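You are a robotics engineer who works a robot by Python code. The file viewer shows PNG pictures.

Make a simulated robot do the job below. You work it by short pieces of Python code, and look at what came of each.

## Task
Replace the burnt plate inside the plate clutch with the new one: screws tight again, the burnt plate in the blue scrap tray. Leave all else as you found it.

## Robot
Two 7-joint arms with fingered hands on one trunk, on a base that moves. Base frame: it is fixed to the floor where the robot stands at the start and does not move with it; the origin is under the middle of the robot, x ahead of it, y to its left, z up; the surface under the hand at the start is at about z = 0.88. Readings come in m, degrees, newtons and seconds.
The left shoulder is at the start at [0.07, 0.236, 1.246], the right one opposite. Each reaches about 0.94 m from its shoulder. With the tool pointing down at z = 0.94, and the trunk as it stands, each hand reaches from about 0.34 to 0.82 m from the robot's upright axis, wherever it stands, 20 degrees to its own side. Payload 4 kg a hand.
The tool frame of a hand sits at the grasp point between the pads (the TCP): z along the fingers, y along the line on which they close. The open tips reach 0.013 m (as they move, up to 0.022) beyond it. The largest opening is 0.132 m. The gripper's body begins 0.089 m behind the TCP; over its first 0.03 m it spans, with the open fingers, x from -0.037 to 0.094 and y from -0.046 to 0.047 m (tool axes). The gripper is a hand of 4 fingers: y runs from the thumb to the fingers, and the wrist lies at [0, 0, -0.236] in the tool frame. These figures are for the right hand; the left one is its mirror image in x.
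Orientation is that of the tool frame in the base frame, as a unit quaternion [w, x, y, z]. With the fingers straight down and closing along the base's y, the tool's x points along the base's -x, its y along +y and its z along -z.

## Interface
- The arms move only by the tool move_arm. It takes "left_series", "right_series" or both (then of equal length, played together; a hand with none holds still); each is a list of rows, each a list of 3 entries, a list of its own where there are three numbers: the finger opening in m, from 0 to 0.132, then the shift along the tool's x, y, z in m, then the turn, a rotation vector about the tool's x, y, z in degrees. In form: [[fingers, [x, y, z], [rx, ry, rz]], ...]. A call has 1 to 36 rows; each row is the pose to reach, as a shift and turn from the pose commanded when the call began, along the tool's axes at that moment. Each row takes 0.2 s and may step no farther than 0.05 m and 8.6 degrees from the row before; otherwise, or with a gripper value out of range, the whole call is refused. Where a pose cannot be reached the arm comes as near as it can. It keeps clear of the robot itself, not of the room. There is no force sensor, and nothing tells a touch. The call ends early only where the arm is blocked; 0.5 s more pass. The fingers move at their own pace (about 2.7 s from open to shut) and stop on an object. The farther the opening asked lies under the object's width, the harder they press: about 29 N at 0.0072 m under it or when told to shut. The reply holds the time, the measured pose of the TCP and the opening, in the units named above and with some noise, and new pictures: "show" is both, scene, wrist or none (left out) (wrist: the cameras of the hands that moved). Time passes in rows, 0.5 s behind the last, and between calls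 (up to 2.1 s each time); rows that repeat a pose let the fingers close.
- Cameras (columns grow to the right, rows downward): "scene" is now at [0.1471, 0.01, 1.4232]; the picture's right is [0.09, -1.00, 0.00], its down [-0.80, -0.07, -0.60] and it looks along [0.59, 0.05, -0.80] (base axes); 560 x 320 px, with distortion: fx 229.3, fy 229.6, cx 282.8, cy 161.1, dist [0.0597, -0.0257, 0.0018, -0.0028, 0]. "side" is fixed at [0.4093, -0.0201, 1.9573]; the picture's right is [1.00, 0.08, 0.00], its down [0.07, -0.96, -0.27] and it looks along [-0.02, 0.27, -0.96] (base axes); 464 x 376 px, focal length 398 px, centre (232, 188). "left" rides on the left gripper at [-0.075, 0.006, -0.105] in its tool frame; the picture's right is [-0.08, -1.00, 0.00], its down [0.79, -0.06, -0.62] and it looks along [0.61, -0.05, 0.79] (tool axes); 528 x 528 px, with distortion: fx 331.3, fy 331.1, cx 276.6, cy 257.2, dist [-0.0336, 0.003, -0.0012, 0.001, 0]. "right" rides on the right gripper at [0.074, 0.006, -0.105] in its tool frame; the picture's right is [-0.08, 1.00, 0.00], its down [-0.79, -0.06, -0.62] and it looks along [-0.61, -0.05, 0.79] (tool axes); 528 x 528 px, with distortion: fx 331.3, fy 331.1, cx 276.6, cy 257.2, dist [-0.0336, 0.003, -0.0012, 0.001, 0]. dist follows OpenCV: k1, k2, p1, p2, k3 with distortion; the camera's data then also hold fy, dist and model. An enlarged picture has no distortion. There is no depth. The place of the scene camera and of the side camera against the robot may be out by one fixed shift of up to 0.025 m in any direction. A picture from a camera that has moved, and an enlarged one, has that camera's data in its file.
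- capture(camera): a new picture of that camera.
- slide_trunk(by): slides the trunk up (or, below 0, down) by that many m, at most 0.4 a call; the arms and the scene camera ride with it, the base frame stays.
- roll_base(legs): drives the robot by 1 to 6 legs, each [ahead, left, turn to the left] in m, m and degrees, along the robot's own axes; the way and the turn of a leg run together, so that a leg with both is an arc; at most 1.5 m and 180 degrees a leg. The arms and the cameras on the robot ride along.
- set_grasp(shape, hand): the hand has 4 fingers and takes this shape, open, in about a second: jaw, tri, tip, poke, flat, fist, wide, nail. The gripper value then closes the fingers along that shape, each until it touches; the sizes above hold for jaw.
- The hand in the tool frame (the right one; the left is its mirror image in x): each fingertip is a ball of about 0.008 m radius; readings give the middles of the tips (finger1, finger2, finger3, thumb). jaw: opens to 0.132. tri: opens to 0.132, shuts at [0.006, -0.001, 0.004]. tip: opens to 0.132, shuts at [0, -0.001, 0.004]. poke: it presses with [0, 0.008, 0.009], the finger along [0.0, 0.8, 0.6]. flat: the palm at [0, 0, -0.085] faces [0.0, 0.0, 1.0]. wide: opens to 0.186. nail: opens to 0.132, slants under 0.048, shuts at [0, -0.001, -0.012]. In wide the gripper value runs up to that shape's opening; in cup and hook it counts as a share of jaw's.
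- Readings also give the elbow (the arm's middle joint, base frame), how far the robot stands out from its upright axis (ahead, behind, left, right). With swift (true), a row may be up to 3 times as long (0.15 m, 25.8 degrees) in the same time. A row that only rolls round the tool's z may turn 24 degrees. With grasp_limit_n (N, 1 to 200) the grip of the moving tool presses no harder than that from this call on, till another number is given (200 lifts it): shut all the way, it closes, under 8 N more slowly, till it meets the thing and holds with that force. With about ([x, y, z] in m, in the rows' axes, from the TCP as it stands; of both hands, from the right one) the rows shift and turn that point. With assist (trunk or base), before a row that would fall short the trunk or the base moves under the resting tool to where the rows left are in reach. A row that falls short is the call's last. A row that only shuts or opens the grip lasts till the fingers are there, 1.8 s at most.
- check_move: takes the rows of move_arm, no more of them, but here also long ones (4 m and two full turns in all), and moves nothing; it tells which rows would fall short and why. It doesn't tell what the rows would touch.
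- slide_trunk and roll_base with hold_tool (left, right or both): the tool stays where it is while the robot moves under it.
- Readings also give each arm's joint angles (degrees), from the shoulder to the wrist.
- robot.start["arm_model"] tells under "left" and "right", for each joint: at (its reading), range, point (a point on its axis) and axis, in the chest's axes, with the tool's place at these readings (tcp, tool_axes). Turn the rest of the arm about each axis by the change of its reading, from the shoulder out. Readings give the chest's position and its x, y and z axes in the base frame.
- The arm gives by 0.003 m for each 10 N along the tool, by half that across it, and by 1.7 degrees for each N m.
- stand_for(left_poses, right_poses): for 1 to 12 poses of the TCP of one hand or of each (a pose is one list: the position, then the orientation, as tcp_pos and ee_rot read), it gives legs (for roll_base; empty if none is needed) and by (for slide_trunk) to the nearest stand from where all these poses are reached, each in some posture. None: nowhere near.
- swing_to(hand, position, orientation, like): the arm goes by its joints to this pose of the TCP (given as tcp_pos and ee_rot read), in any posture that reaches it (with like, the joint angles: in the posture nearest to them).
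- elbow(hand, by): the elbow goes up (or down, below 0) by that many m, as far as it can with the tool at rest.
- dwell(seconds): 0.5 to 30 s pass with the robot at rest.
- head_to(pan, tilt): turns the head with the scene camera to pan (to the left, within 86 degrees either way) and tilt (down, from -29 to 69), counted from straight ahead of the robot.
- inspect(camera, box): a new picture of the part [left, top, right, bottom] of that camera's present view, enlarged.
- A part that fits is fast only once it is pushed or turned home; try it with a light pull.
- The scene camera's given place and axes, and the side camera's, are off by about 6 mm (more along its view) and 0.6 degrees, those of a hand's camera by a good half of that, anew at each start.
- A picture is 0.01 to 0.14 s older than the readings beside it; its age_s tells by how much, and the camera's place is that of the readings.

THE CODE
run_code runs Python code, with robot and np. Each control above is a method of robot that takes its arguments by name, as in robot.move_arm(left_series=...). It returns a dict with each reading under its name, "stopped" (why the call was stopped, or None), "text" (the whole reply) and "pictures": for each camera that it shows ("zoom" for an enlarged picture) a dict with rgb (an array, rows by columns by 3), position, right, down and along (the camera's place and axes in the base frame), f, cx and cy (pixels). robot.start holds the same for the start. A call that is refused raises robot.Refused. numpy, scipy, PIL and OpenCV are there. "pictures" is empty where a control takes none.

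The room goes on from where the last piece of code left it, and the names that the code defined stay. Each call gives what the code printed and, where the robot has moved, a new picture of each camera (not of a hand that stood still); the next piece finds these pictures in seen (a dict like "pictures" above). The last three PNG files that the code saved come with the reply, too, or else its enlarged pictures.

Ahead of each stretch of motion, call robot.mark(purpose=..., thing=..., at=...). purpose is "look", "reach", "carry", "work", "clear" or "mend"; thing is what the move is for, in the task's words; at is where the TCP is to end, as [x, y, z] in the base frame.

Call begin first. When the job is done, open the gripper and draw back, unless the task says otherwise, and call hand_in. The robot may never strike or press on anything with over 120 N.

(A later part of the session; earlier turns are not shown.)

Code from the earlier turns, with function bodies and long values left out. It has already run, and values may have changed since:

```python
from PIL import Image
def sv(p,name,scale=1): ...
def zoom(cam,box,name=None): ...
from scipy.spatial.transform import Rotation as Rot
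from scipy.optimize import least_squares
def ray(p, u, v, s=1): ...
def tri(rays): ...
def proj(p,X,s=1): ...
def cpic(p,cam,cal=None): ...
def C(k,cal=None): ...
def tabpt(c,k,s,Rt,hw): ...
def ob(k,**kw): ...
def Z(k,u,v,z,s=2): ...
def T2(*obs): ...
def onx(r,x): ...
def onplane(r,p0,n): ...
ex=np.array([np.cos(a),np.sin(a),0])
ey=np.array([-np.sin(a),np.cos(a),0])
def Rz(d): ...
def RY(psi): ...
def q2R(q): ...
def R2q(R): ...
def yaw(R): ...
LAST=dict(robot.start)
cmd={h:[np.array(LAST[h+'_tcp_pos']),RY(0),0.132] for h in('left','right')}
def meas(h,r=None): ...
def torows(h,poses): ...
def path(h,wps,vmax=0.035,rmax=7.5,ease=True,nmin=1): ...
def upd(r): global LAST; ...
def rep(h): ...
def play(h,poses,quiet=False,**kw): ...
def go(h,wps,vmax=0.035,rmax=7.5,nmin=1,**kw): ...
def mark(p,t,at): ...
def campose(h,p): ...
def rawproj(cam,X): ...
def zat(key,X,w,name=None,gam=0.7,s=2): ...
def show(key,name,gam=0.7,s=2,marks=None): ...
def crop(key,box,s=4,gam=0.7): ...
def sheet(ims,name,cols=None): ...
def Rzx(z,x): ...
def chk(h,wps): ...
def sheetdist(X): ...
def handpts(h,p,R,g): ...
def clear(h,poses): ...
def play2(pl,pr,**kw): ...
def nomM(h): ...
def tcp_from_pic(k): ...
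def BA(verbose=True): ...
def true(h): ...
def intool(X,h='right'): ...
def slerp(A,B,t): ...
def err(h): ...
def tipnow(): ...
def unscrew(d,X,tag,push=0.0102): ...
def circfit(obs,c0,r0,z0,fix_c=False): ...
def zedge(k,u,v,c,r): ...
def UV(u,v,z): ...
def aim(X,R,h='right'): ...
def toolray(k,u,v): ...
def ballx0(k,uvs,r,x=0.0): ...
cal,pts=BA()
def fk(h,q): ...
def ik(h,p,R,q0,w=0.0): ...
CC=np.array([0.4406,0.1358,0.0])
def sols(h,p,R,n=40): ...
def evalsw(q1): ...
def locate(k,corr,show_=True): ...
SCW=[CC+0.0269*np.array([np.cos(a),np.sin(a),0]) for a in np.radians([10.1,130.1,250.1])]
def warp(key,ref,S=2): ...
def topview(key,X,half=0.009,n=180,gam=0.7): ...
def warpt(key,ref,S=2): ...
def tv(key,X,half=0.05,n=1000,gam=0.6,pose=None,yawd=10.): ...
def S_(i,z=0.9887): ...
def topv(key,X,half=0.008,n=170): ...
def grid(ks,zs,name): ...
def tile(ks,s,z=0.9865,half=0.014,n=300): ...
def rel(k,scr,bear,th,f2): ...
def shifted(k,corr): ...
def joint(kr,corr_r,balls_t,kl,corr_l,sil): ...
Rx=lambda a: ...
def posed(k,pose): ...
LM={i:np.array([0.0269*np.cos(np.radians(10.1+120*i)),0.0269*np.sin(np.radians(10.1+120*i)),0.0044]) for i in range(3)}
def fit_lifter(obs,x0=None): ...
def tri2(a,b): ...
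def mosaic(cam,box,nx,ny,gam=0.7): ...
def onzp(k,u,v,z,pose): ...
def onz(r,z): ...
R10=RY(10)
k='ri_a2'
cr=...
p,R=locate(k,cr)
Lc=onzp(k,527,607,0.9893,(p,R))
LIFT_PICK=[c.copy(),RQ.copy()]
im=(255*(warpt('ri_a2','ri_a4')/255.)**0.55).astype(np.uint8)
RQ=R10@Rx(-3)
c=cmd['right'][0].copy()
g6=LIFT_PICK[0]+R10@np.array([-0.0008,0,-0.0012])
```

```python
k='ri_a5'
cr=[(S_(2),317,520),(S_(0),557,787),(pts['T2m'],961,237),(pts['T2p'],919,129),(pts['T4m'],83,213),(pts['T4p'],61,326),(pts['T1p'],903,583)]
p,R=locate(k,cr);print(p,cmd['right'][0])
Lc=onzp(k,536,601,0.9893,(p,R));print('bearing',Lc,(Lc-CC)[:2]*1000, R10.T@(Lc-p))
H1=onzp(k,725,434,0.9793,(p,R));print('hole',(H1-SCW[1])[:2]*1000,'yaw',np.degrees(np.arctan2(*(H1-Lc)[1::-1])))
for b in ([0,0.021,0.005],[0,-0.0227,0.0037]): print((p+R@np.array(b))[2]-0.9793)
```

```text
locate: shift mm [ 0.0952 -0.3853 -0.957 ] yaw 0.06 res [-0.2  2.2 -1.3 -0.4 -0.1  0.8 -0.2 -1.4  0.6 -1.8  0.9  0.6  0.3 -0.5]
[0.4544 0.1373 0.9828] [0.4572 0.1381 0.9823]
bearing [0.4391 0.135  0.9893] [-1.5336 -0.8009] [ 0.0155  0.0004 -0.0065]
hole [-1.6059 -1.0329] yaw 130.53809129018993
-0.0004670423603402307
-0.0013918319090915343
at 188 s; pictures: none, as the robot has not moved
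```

```python
g6=cmd['right'][0]+R10@np.array([0.001,0.0008,0.0012])
play('right',[(g6,RQ,0.040)]+[(g6,RQ,0.012)]*5,grasp_limit_n=20)
zat('ri_a6',np.array([0.4406,0.1358,0.97]),340,'a.png',gam=0.55)
zat('sc_a6',np.array([0.4466,0.1358,0.98]),55,'c.png',gam=0.5)
```

```text
right t 190.6 pos [0.4558 0.1377 0.9816] yaw 10.0 err mm [-0.3119 -1.007   0.5   ] rot err [ 0.   -0.15 -0.02] gap 0.0266 stopped None
   tips [[0.0227, 0.085, 0.0007], [0.0001, 0.0189, 0.0044], [-0.0227, 0.0808, 0.0025], [-0.0003, -0.0202, 0.0026]] j [114.4, 14.0, -110.9, 106.1, -66.3, 17.8, 100.2] chest [0.0041, 0.0027, 1.2448]
at 191 s; pictures: scene, right, side, a.png, c.png
```

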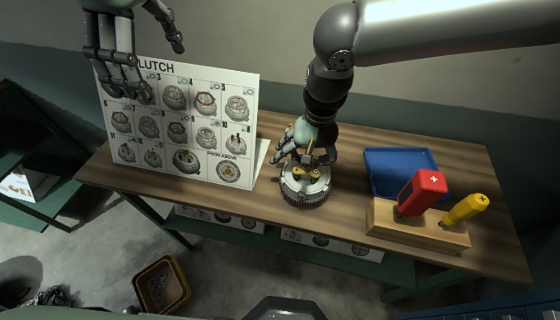

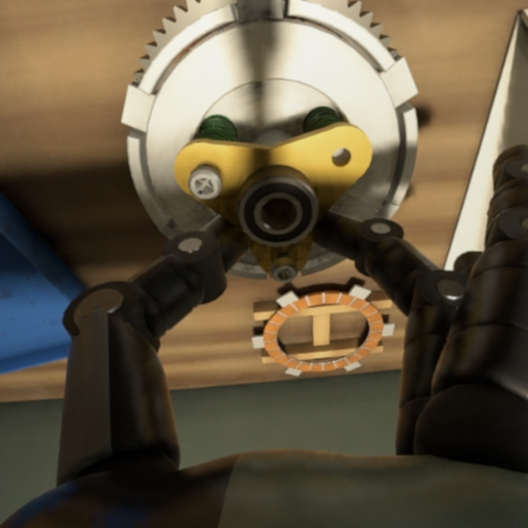

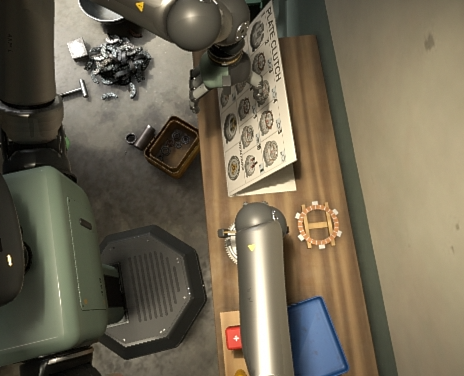

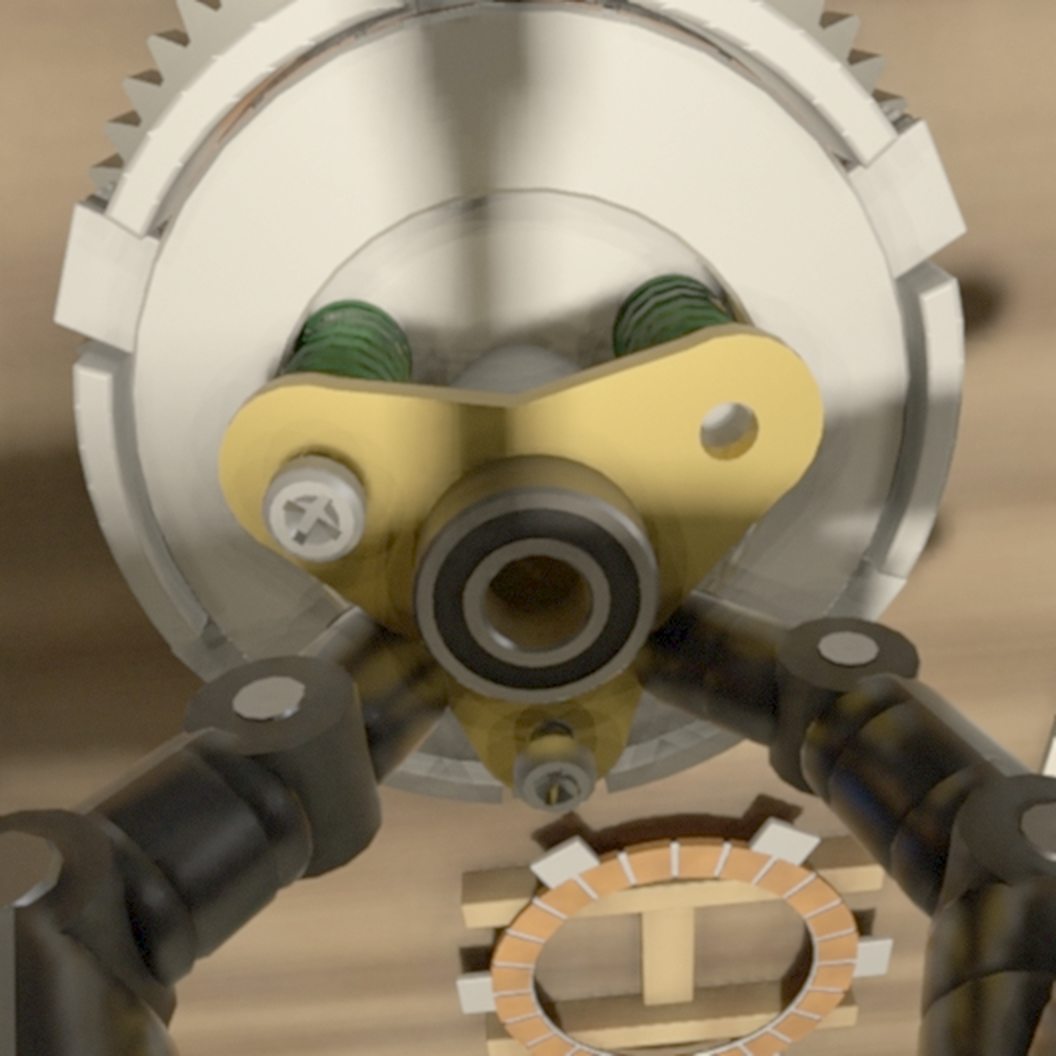

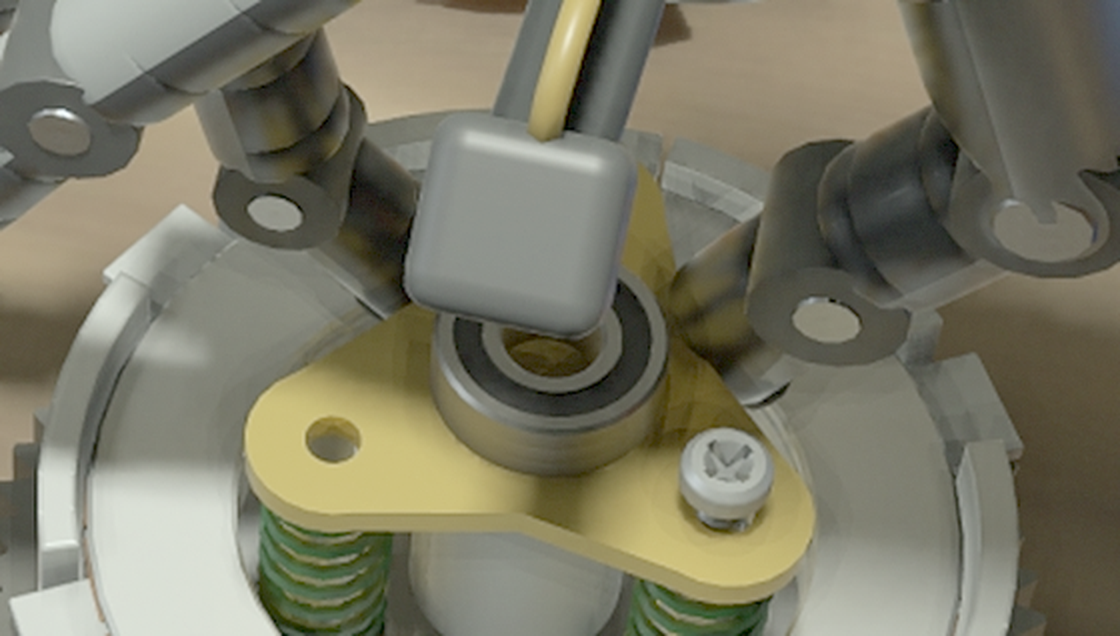

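```python
c=cmd['right'][0].copy()+0.0024*ex
LIFT_PICK=[c.copy(),RQ.copy()]
mark('carry','lifter plate with two screws',[0.622,0.0,0.908])
play('right',[(c+[0,0,z],RQ,0.012) for z in (0.001,0.0025,0.004)])
zat('ri_a7',np.array([0.4406,0.1358,0.974]),340,'a.png',gam=0.55)
zat('sc_a7',np.array([0.4466,0.1358,0.98]),55,'c.png',gam=0.5)
```

```text
right t 191.5 pos [0.4583 0.1382 0.9858] yaw 10.0 err mm [-0.1754 -0.9237  0.7   ] rot err [-0.01 -0.03 -0.02] gap 0.0261 stopped None
   tips [[0.0227, 0.085, 0.0007], [0.0001, 0.0189, 0.0044], [-0.0232, 0.0795, 0.0028], [0.0002, -0.0203, 0.0016]] j [114.7, 14.0, -110.7, 105.7, -66.5, 18.4, 99.8] chest [0.0038, 0.0027, 1.2448]
at 192 s; pictures: scene, right, side, a.png, c.png
```

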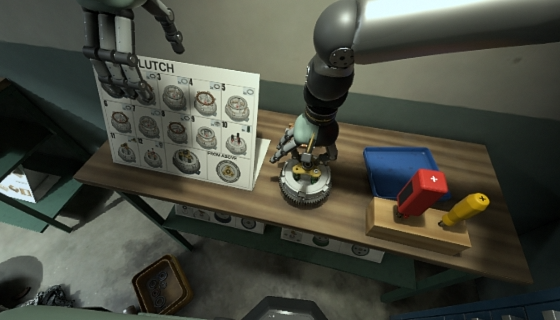

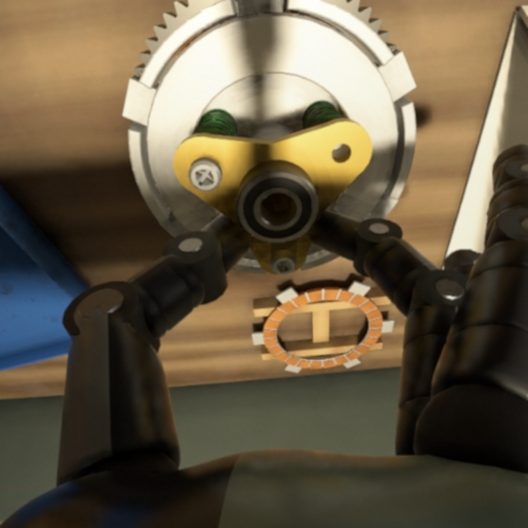

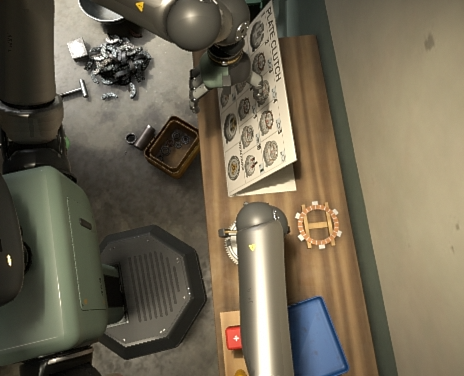

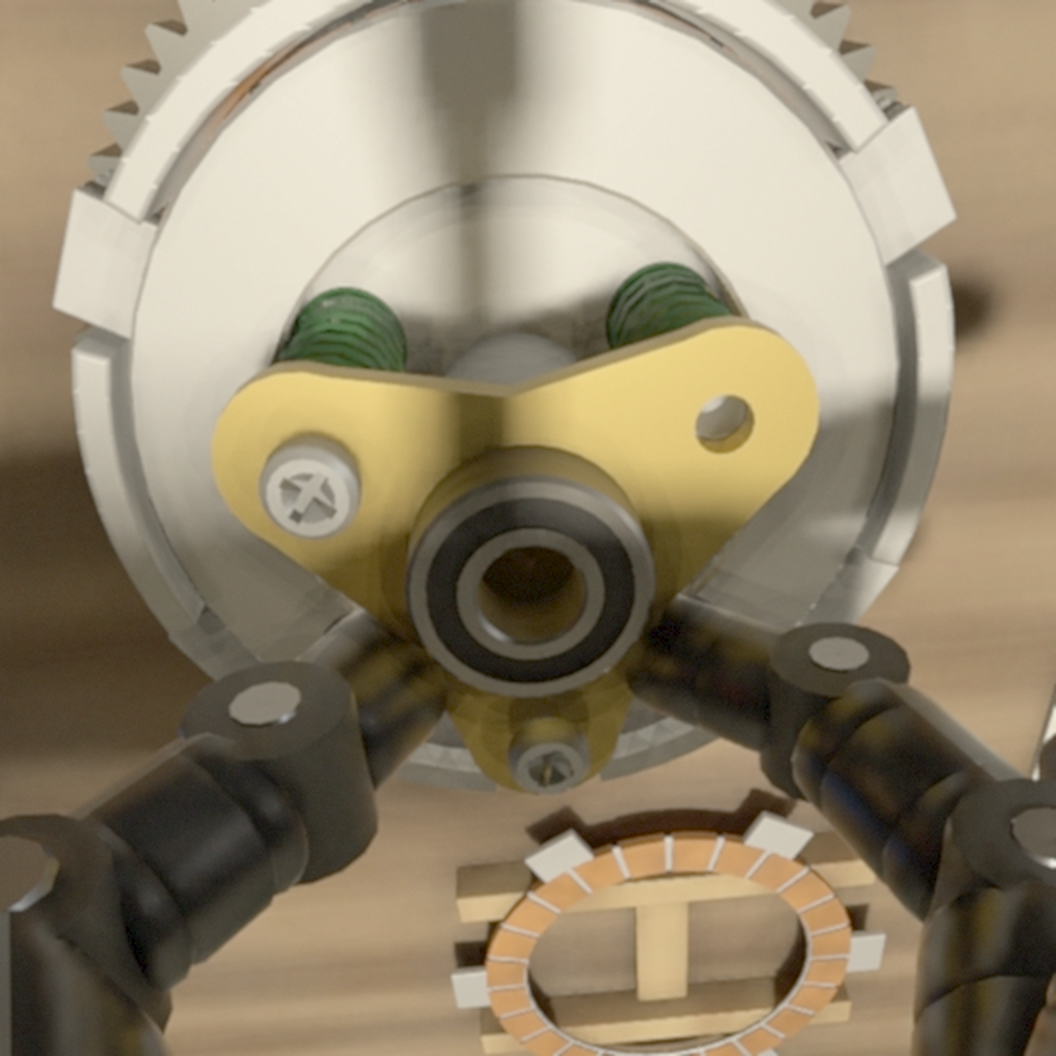

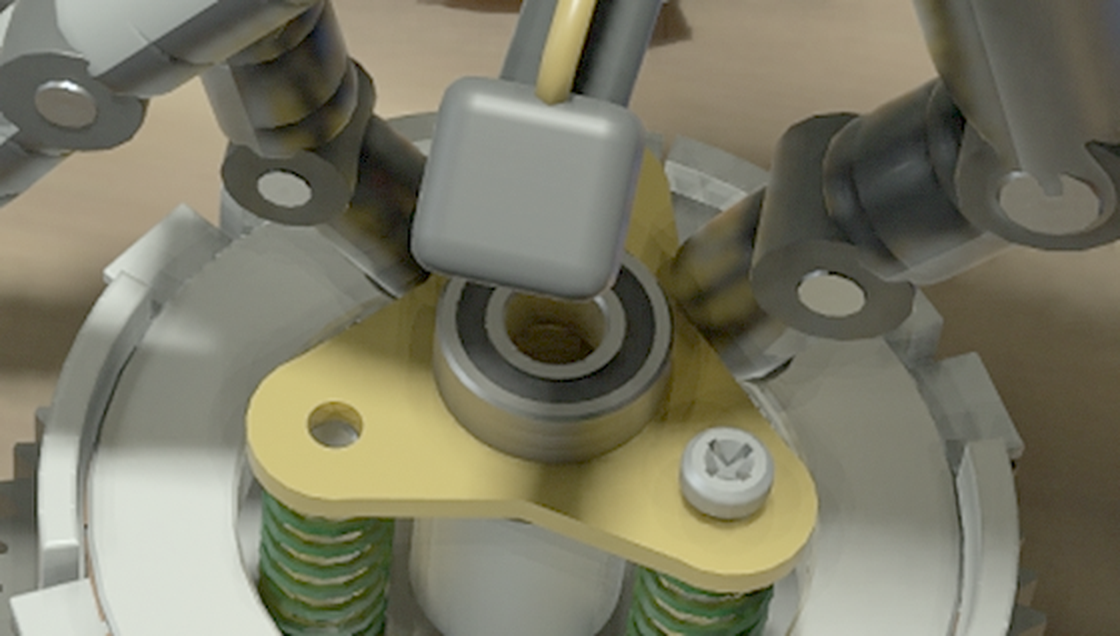

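```python
def lif_tool(k,hole,bear,waist):
    """lifter pose in the tool frame from one hand picture: S1 hole (top), bearing top centre, 190-degree waist"""
    def f(x):
        Q=Rot.from_rotvec(x[3:]).as_matrix();r=[]
        for X,uv in(([0.01345,0.0233,0],hole),([0,0,-0.010],bear),([0.0185,0,0],waist)):
            o,d=toolray(k,*uv);W=x[:3]+Q@np.array(X);r+=list(np.cross(d,W-o)*1e4)
        return np.array(r+list((x[3:]-[np.radians(3),0,0])*20)+[(x[2]-0.002)*300])
    s=least_squares(f,[0.014,0,0.002,0.05,0,0],x_scale=[.001]*3+[.01]*3);print(k,np.round(s.x[:3]*1000,1),np.round(np.degrees(s.x[3:]),1));return s.x
lif_tool('ri_a2',(721,444),(527,607),(513,417));lif_tool('ri_a3',(726,434),(534,597),(520,408))
lif_tool('ri_a5',(725,434),(536,601),(513,413));lif_tool('ri_a6',(729,429),(537,598),(513,409));lif_tool('ri_a7',(725,423),(532,588),(507,398))
for k,uv in (('ri_a2',(527,607)),('ri_a3',(534,597)),('ri_a6',(537,598)),('ri_a7',(532,588))):
    o,d=toolray(k,*uv);print(k,np.round((o+d*(-0.008-o[2])/d[2])*1000,2))
```

```text
ri_a2 [13.6 -0.2  2.3] [1.8 0.1 0.3]
ri_a3 [13.6  0.2  3.3] [2.3 0.5 0.3]
ri_a5 [15.2  0.3  2.3] [ 2.3 -4.5 -1.9]
ri_a6 [15.5  0.3  0.9] [ 1.5 -5.4 -2.5]
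ri_a7 [17.9  0.1 -2.2] [  4.3 -11.8  -1.1]
ri_a2 [13.71  0.07 -8.  ]
ri_a3 [14.35  0.57 -8.  ]
ri_a6 [16.05  0.63 -8.  ]
ri_a7 [17.97  0.74 -8.  ]
at 192 s; pictures: none, as the robot has not moved
```

```python
def tri2(a,b):
    A=np.zeros((3,3));B=np.zeros(3)
    for o,d in(a,b): M=np.eye(3)-np.outer(d,d);A+=M;B+=M@o
    X=np.linalg.solve(A,B);return X,round(float(np.linalg.norm(np.cross(a[1],X-a[0])))*1000,2)
def uvz(X): return np.round(np.array([(X-CC)@ex,(X-CC)@ey,X[2]])*1000,1)
for k,cr in (('ri_a6',[(S_(2),312,518),(S_(0),555,789),(pts['T2m'],967,231),(pts['T2p'],923,120),(pts['T4m'],76,205),(pts['T4p'],54,322),(pts['T1p'],907,577)]),
             ('ri_a7',[(S_(2),308,494),(S_(0),548,768),(pts['T2m'],957,216),(pts['T2p'],913,107),(pts['T4m'],76,190),(pts['T4p'],53,306),(pts['T1p'],898,564)])):
    pose=locate(k,cr);print(k,uvz(pose[0]))
    q=posed(k,pose)
    hole,bear,w={'ri_a6':((729,429),(537,598),(513,409)),'ri_a7':((725,423),(532,588),(507,398))}[k]
    for z in(0,0.002,0.004): print('   dz',z,'hole',uvz(onz(ray(q,*hole,2),0.9793+z)),'bearing',uvz(onz(ray(q,*bear,2),0.9893+z)),'waist',uvz(onz(ray(q,*w,2),0.9793+z)))
print(uvz(S_(1)))
```

```text
locate: shift mm [-0.0015 -0.3613 -0.0252] yaw -0.13 res [ 0.4  2.1  0.8 -1.6 -1.4 -0.3  0.2 -1.1 -0.3 -0.8  0.4 -0.6 -0.   2.4]
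ri_a6 [ 14.4  -0.6 981. ]
   dz 0 hole [-15.3  22.7 979.3] bearing [ -1.9  -0.3 989.3] waist [-19.9  -1.1 979.3]
   dz 0.002 hole [-16.1  22.3 981.3] bearing [ -3.   -0.4 991.3] waist [-20.6  -1.1 981.3]
   dz 0.004 hole [-17.   21.8 983.3] bearing [ -4.2  -0.4 993.3] waist [-21.3  -1.1 983.3]
locate: shift mm [ 0.8002  0.2821 -0.4891] yaw -0.13 res [ 1.3  3.1  1.4 -1.3 -2.   0.7 -0.1 -2.1 -1.  -1.8  0.6 -0.6 -0.4  1.8]
ri_a7 [ 16.1  -0.7 984.2]
   dz 0 hole [-13.7  23.3 979.3] bearing [ -0.3  -0.3 989.3] waist [-18.8  -1.2 979.3]
   dz 0.002 hole [-14.5  22.9 981.3] bearing [ -1.4  -0.3 991.3] waist [-19.5  -1.2 981.3]
   dz 0.004 hole [-15.2  22.4 983.3] bearing [ -2.5  -0.4 993.3] waist [-20.2  -1.2 983.3]
[-13.5  23.3 988.7]
at 192 s; pictures: none, as the robot has not moved
```

```python
c=LIFT_PICK[0]
play('right',[(c+[0,0,z],RQ,0.012) for z in (0.0055,0.007)])
zat('ri_a8',np.array([0.4406,0.1358,0.977]),340,'a.png',gam=0.55)
zat('sc_a8',np.array([0.4466,0.1358,0.98]),55,'c.png',gam=0.5)
zat('le_a8',np.array([0.4406,0.1358,0.985]),80,'b.png',gam=0.55)
```

```text
right t 192.2 pos [0.4565 0.1379 0.9865] yaw 10.0 err mm [-1.9754 -1.2237 -1.6   ] rot err [-0.01 -0.03 -0.02] gap 0.026 stopped None
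   tips [[0.0227, 0.085, 0.0007], [0.0001, 0.0189, 0.0044], [-0.0232, 0.0795, 0.0028], [0.0002, -0.0203, 0.0016]] j [114.9, 14.1, -110.5, 105.7, -66.7, 18.6, 99.8] chest [0.0041, 0.003, 1.2447]
at 192 s; pictures: scene, side, a.png, c.png, b.png
```

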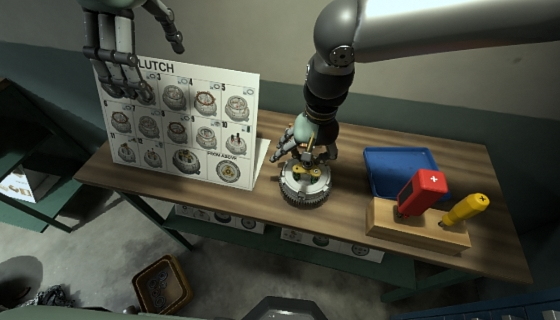

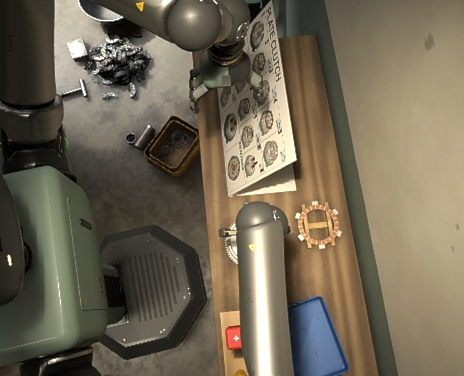

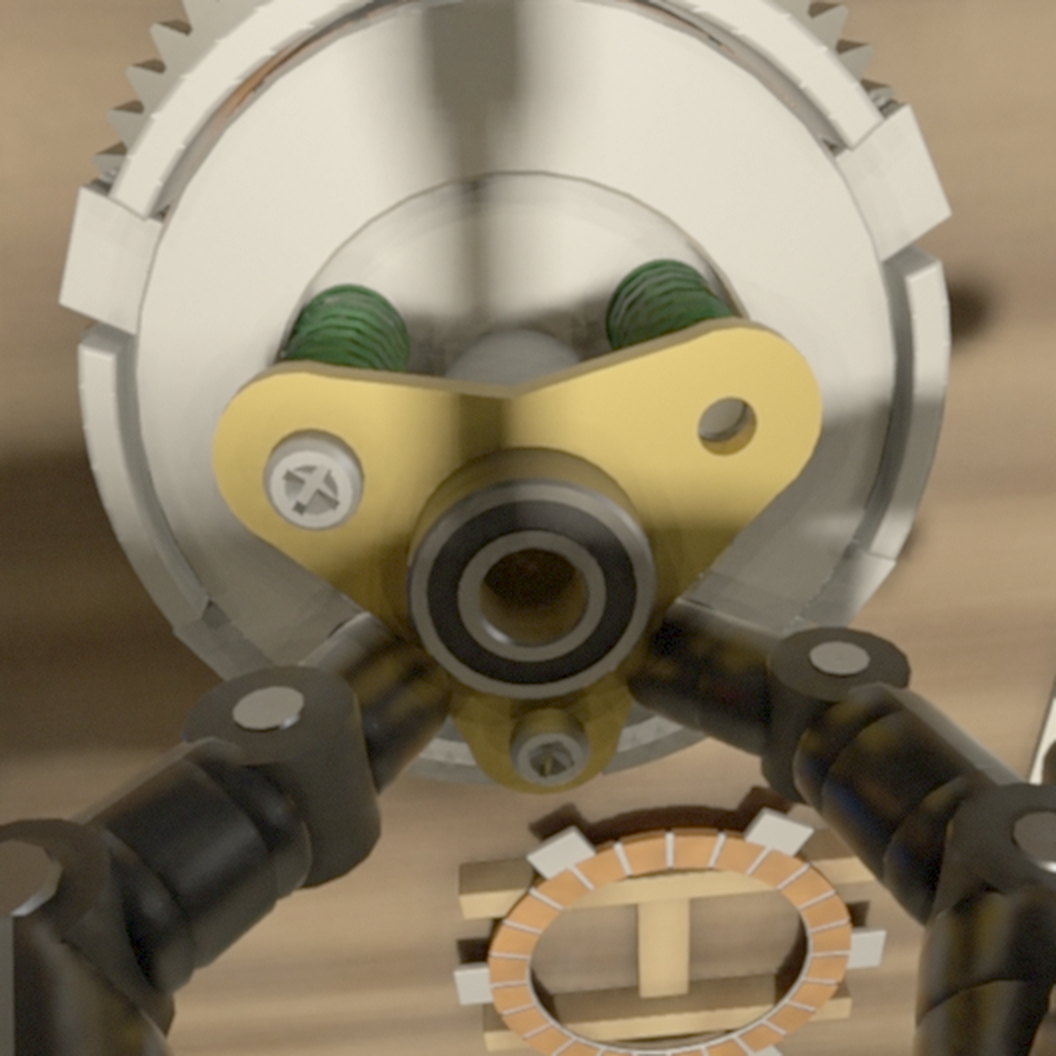

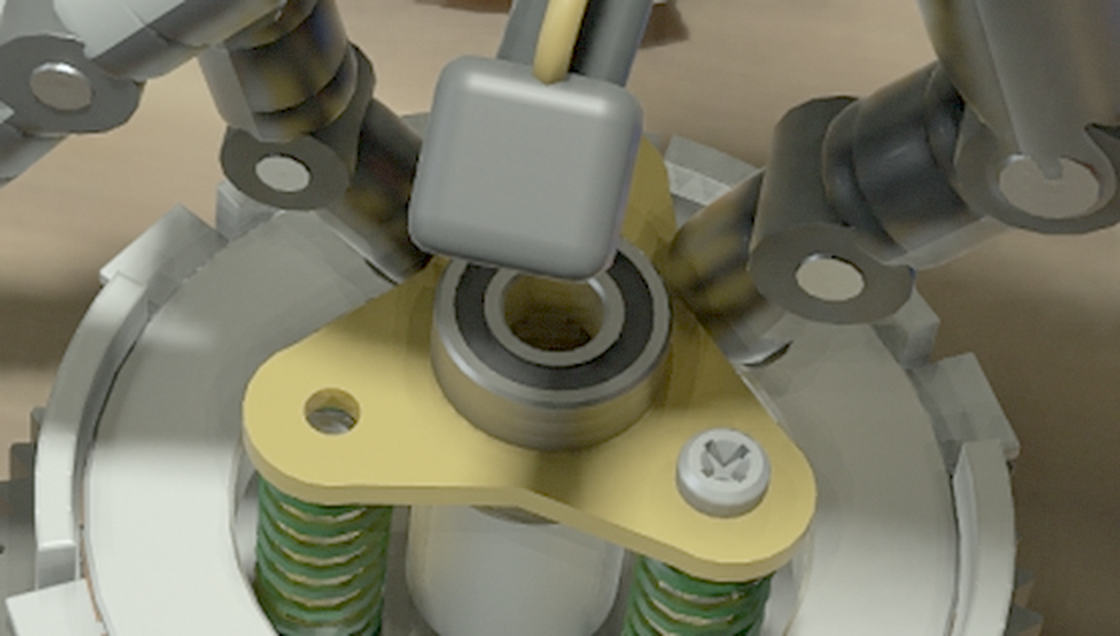

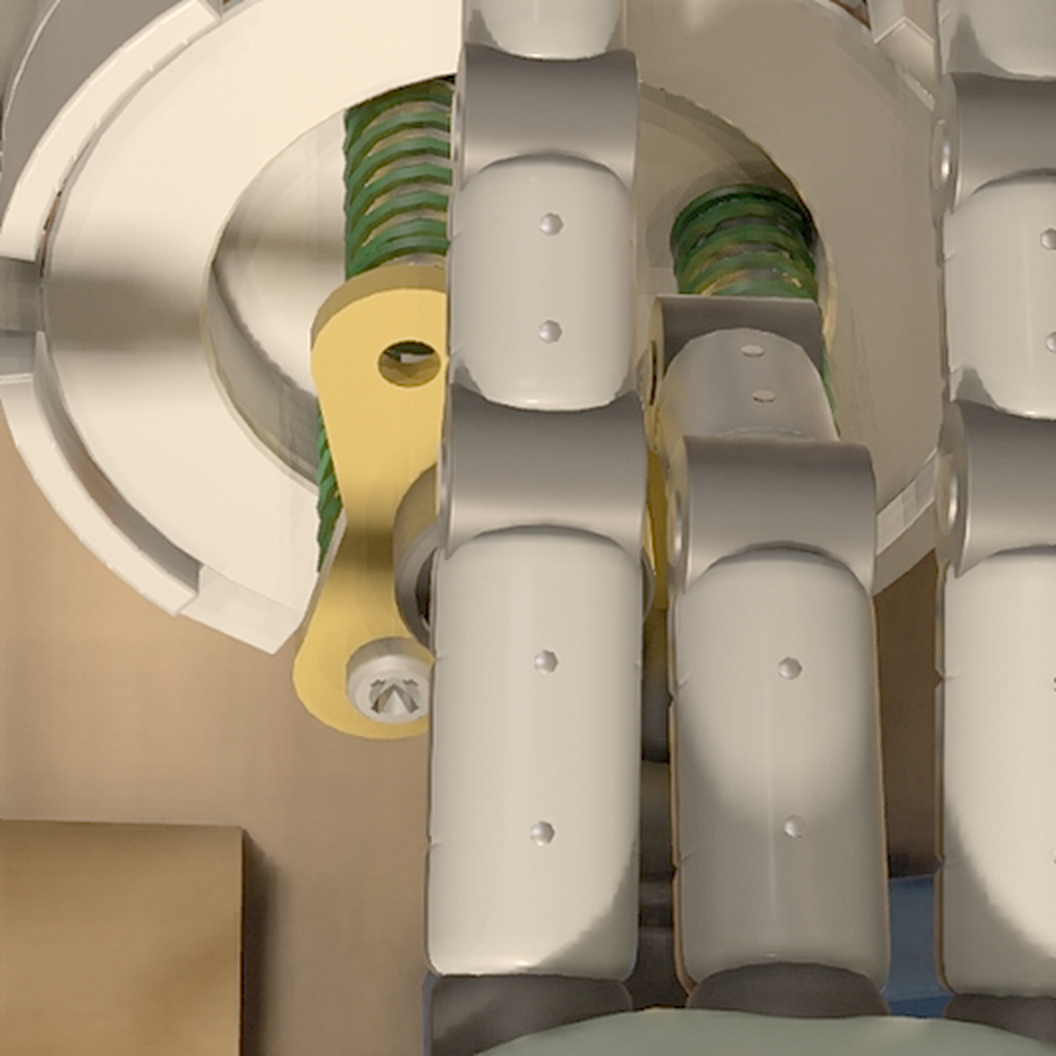

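```python
play('right',[(c+[0,0,z],RQ,0.012) for z in (0.0085,0.010)])
zat('ri_a9',np.array([0.4406,0.1358,0.980]),340,'a.png',gam=0.55)
zat('sc_a9',np.array([0.4466,0.1358,0.98]),55,'c.png',gam=0.5)
zat('le_a9',np.array([0.4406,0.1358,0.985]),80,'b.png',gam=0.55)
```

```text
right t 192.8 pos [0.4576 0.1386 0.9908] yaw 10.0 err mm [-0.8754 -0.5237 -0.3   ] rot err [ 0.13 -0.25 -0.02] gap 0.026 stopped None
   tips [[0.0227, 0.085, 0.0007], [-0.0001, 0.0179, 0.0035], [-0.0232, 0.0795, 0.0028], [-0.0008, -0.0199, 0.002]] j [115.3, 14.2, -110.2, 105.8, -66.9, 18.9, 99.8] chest [0.0039, 0.0029, 1.2448]
at 193 s; pictures: scene, right, side, a.png, c.png, b.png
```

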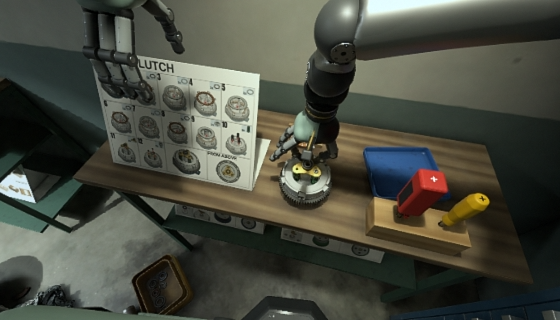

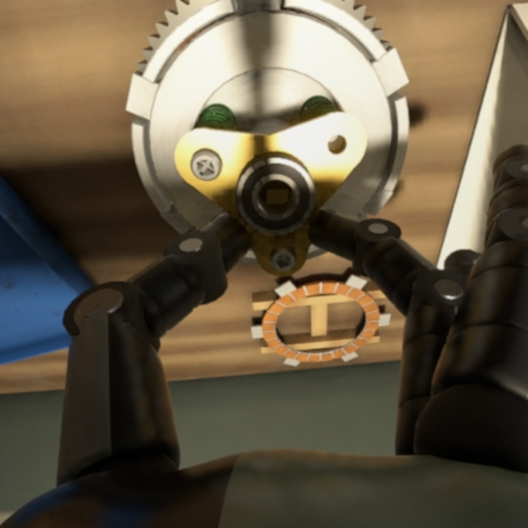

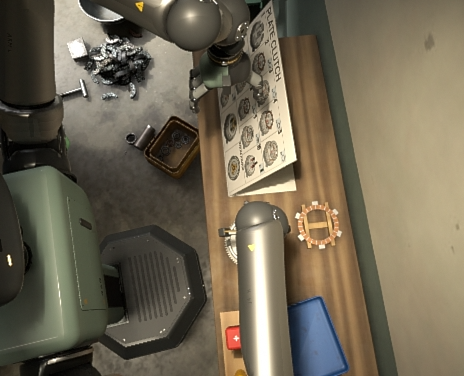

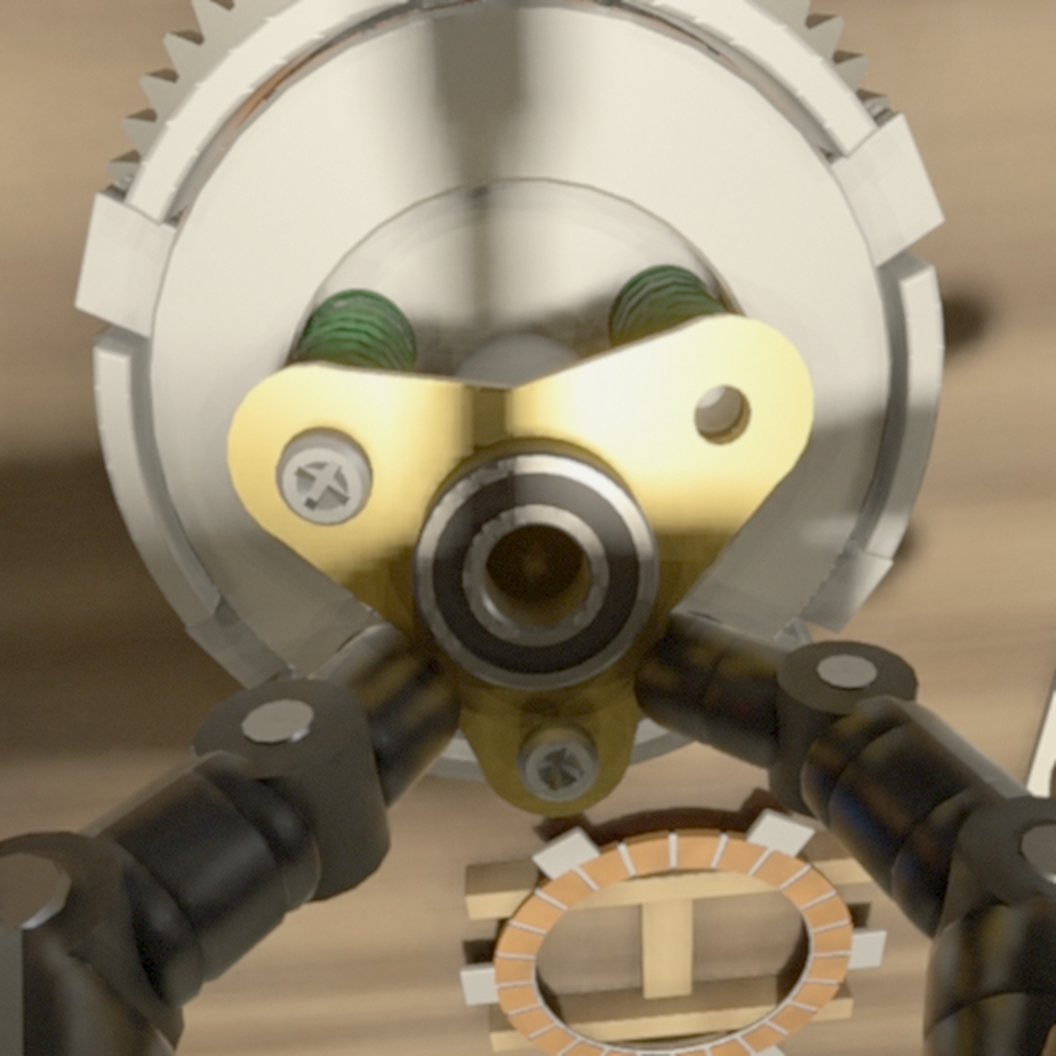

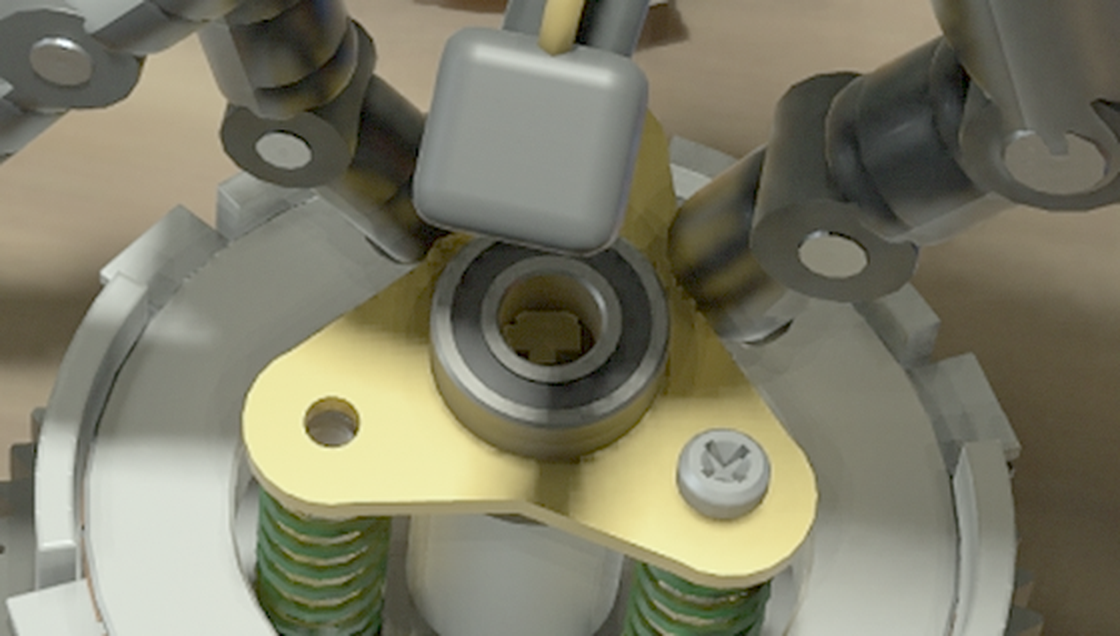

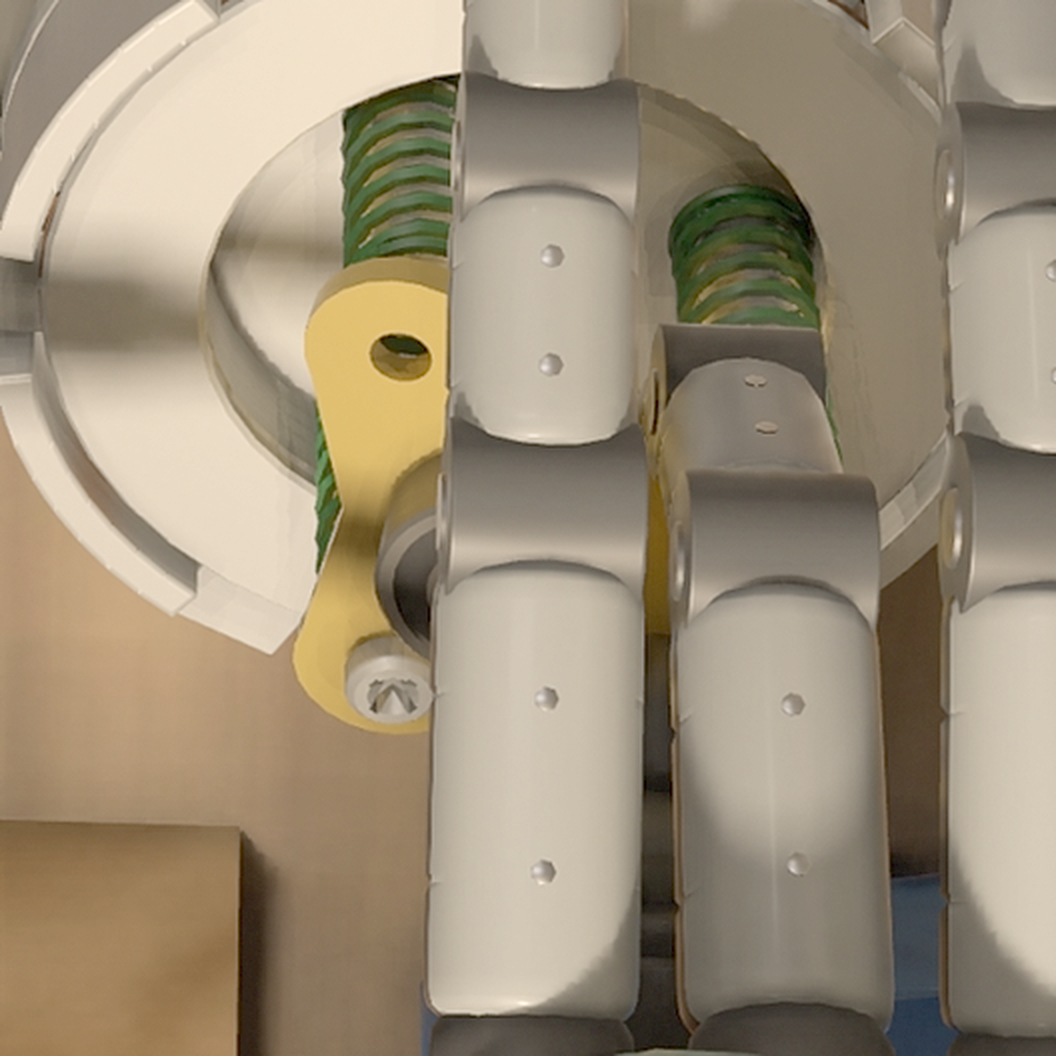

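```python
k='ri_a9'
pose9=locate(k,[(S_(2),322,484),(pts['T2m'],945,221),(pts['T2p'],902,113),(pts['T4m'],98,194),(pts['T4p'],75,307),(pts['T1p'],893,562),(pts['T1m'],839,632)])
print(uvz(pose9[0]))
LM['h1']=LM[1]*[1,1,0];LM['w']=np.array([0.0185*np.cos(np.radians(190.1)),0.0185*np.sin(np.radians(190.1)),0])
qr=posed(k,pose9)
qs=shifted('sc_a9',[(S_(2),724,462)]);ql=shifted('le_a9',[(S_(2),392,697)])
o,Q=fit_lifter([(qr,'h1',723,413,1),(qr,'b',537,574,1),(qr,'w',513,389,1),(qr,0,559,770,0.5),(qs,'h1',332,421,1),(qs,'b',551,320,1),(qs,'w',521,500,1),(ql,'h1',401,357,1)])
print(uvz(o),np.round(np.degrees(Rot.from_matrix(Rz(-10)@Q@Rz(10)).as_rotvec()),1))
for i in range(3):
    h=o+Q@(LM[i]*[1,1,0]);tip=o+Q@(LM[i]*[1,1,0]-[0,0,0.012]);print(i,'hole',uvz(h)-uvz(S_(i,0.9793)),'tip',uvz(tip)-uvz(S_(i,0.9753)))
for n,b in zip(('f2','th'),([0,0.0182,0.0039],[0,-0.0201,0.0019])):
    X=pose9[0]+pose9[1]@np.array(b);l=Rz(10).T@Q.T@(X-o);print(n,np.round(l*1000,1))
```

```text
locate: shift mm [-0.9534 -0.8288  0.0651] yaw -0.07 res [ 1.7  2.5 -1.  -0.4  0.3 -0.6 -1.  -1.3  0.7 -0.5 -0.9 -0.8 -0.2  0.8]
[ 16.5  -0.3 991. ]
  far cam res [ 0. -0.]
  far cam res [-0.  0.]
res [-1.3  2.2 -0.7  0.1  2.5  2.1 -1.8 -0.4  0.8  2.6 -1.3  2.  -1.3 -2.1 -2.1  0.7]
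[ -2.1  -0.6 987.1] [ -1.1 -13.2   0.7]
0 hole [-2.8 -0.2 14. ] tip [ 0.  -0.4  6.3]
1 hole [-1.9 -0.8  4.3] tip [ 0.8 -1.  -3.4]
2 hole [-1.5 -0.8  5.2] tip [ 1.2 -1.  -2.5]
f2 [18.6 18.5 -3. ]
th [ 18.1 -19.8  -3.8]
at 193 s; pictures: none, as the robot has not moved
```

```python
def about(pose,X,axis,deg):
    Q=Rot.from_rotvec(np.radians(deg)*np.asarray(axis)/np.linalg.norm(axis)).as_matrix()
    return X+Q@(pose[0]-X),Q@pose[1]
off=cmd['right'][0]-pose9[0]
ax=R10[:,0]
A2=S_(2,0.983)+off;A1=S_(1,0.978)+off
p0=(cmd['right'][0].copy(),cmd['right'][1].copy())
ps=[]
for a in(2,4): ps.append((*about(p0,A2,ax,a),0.012))
p1=ps[-1][:2]
for a in(2,4,5.5,7): ps.append((*about(p1,A1,ax,a),0.012))
for q in ps: print(np.round((q[0]-p0[0])*1000,1),np.round(q[1][:,1],3))
mark('work','lifter plate: lever the last screw out of its post',ps[-1][0])
play('right',ps)
zat('ri_b1',np.array([0.4406,0.1358,0.980]),340,'a.png',gam=0.6)
zat('sc_b1',np.array([0.4466,0.1358,0.98]),55,'c.png',gam=0.6)
zat('le_b1',np.array([0.4406,0.1358,0.985]),80,'b.png',gam=0.6)
```

```text
[-0.   0.3 -0.8] [-0.174  0.985  0.017]
[-0.1  0.5 -1.6] [-0.174  0.985 -0.017]
[-0.2  0.9 -0.8] [-0.173  0.983 -0.052]
[-0.2  1.3 -0. ] [-0.173  0.981 -0.087]
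[-0.3  1.7  0.5] [-0.173  0.978 -0.113]
[-0.4  2.   1.1] [-0.172  0.975 -0.139]
right t 194.5 pos [0.4572 0.1416 0.9929] yaw 10.0 err mm [-0.9182  0.4501  0.7046] rot err [-0.06  0.    0.  ] gap 0.0151 stopped None
   tips [[0.0227, 0.085, 0.0007], [-0.0007, 0.0021, -0.0006], [-0.0227, 0.0781, 0.0037], [-0.0006, -0.01, -0.001]] j [119.5, 2.2, -116.0, 97.8, -70.3, 27.4, 99.5] chest [0.0044, 0.0029, 1.2465]
at 195 s; pictures: scene, right, side, a.png, c.png, b.png
```

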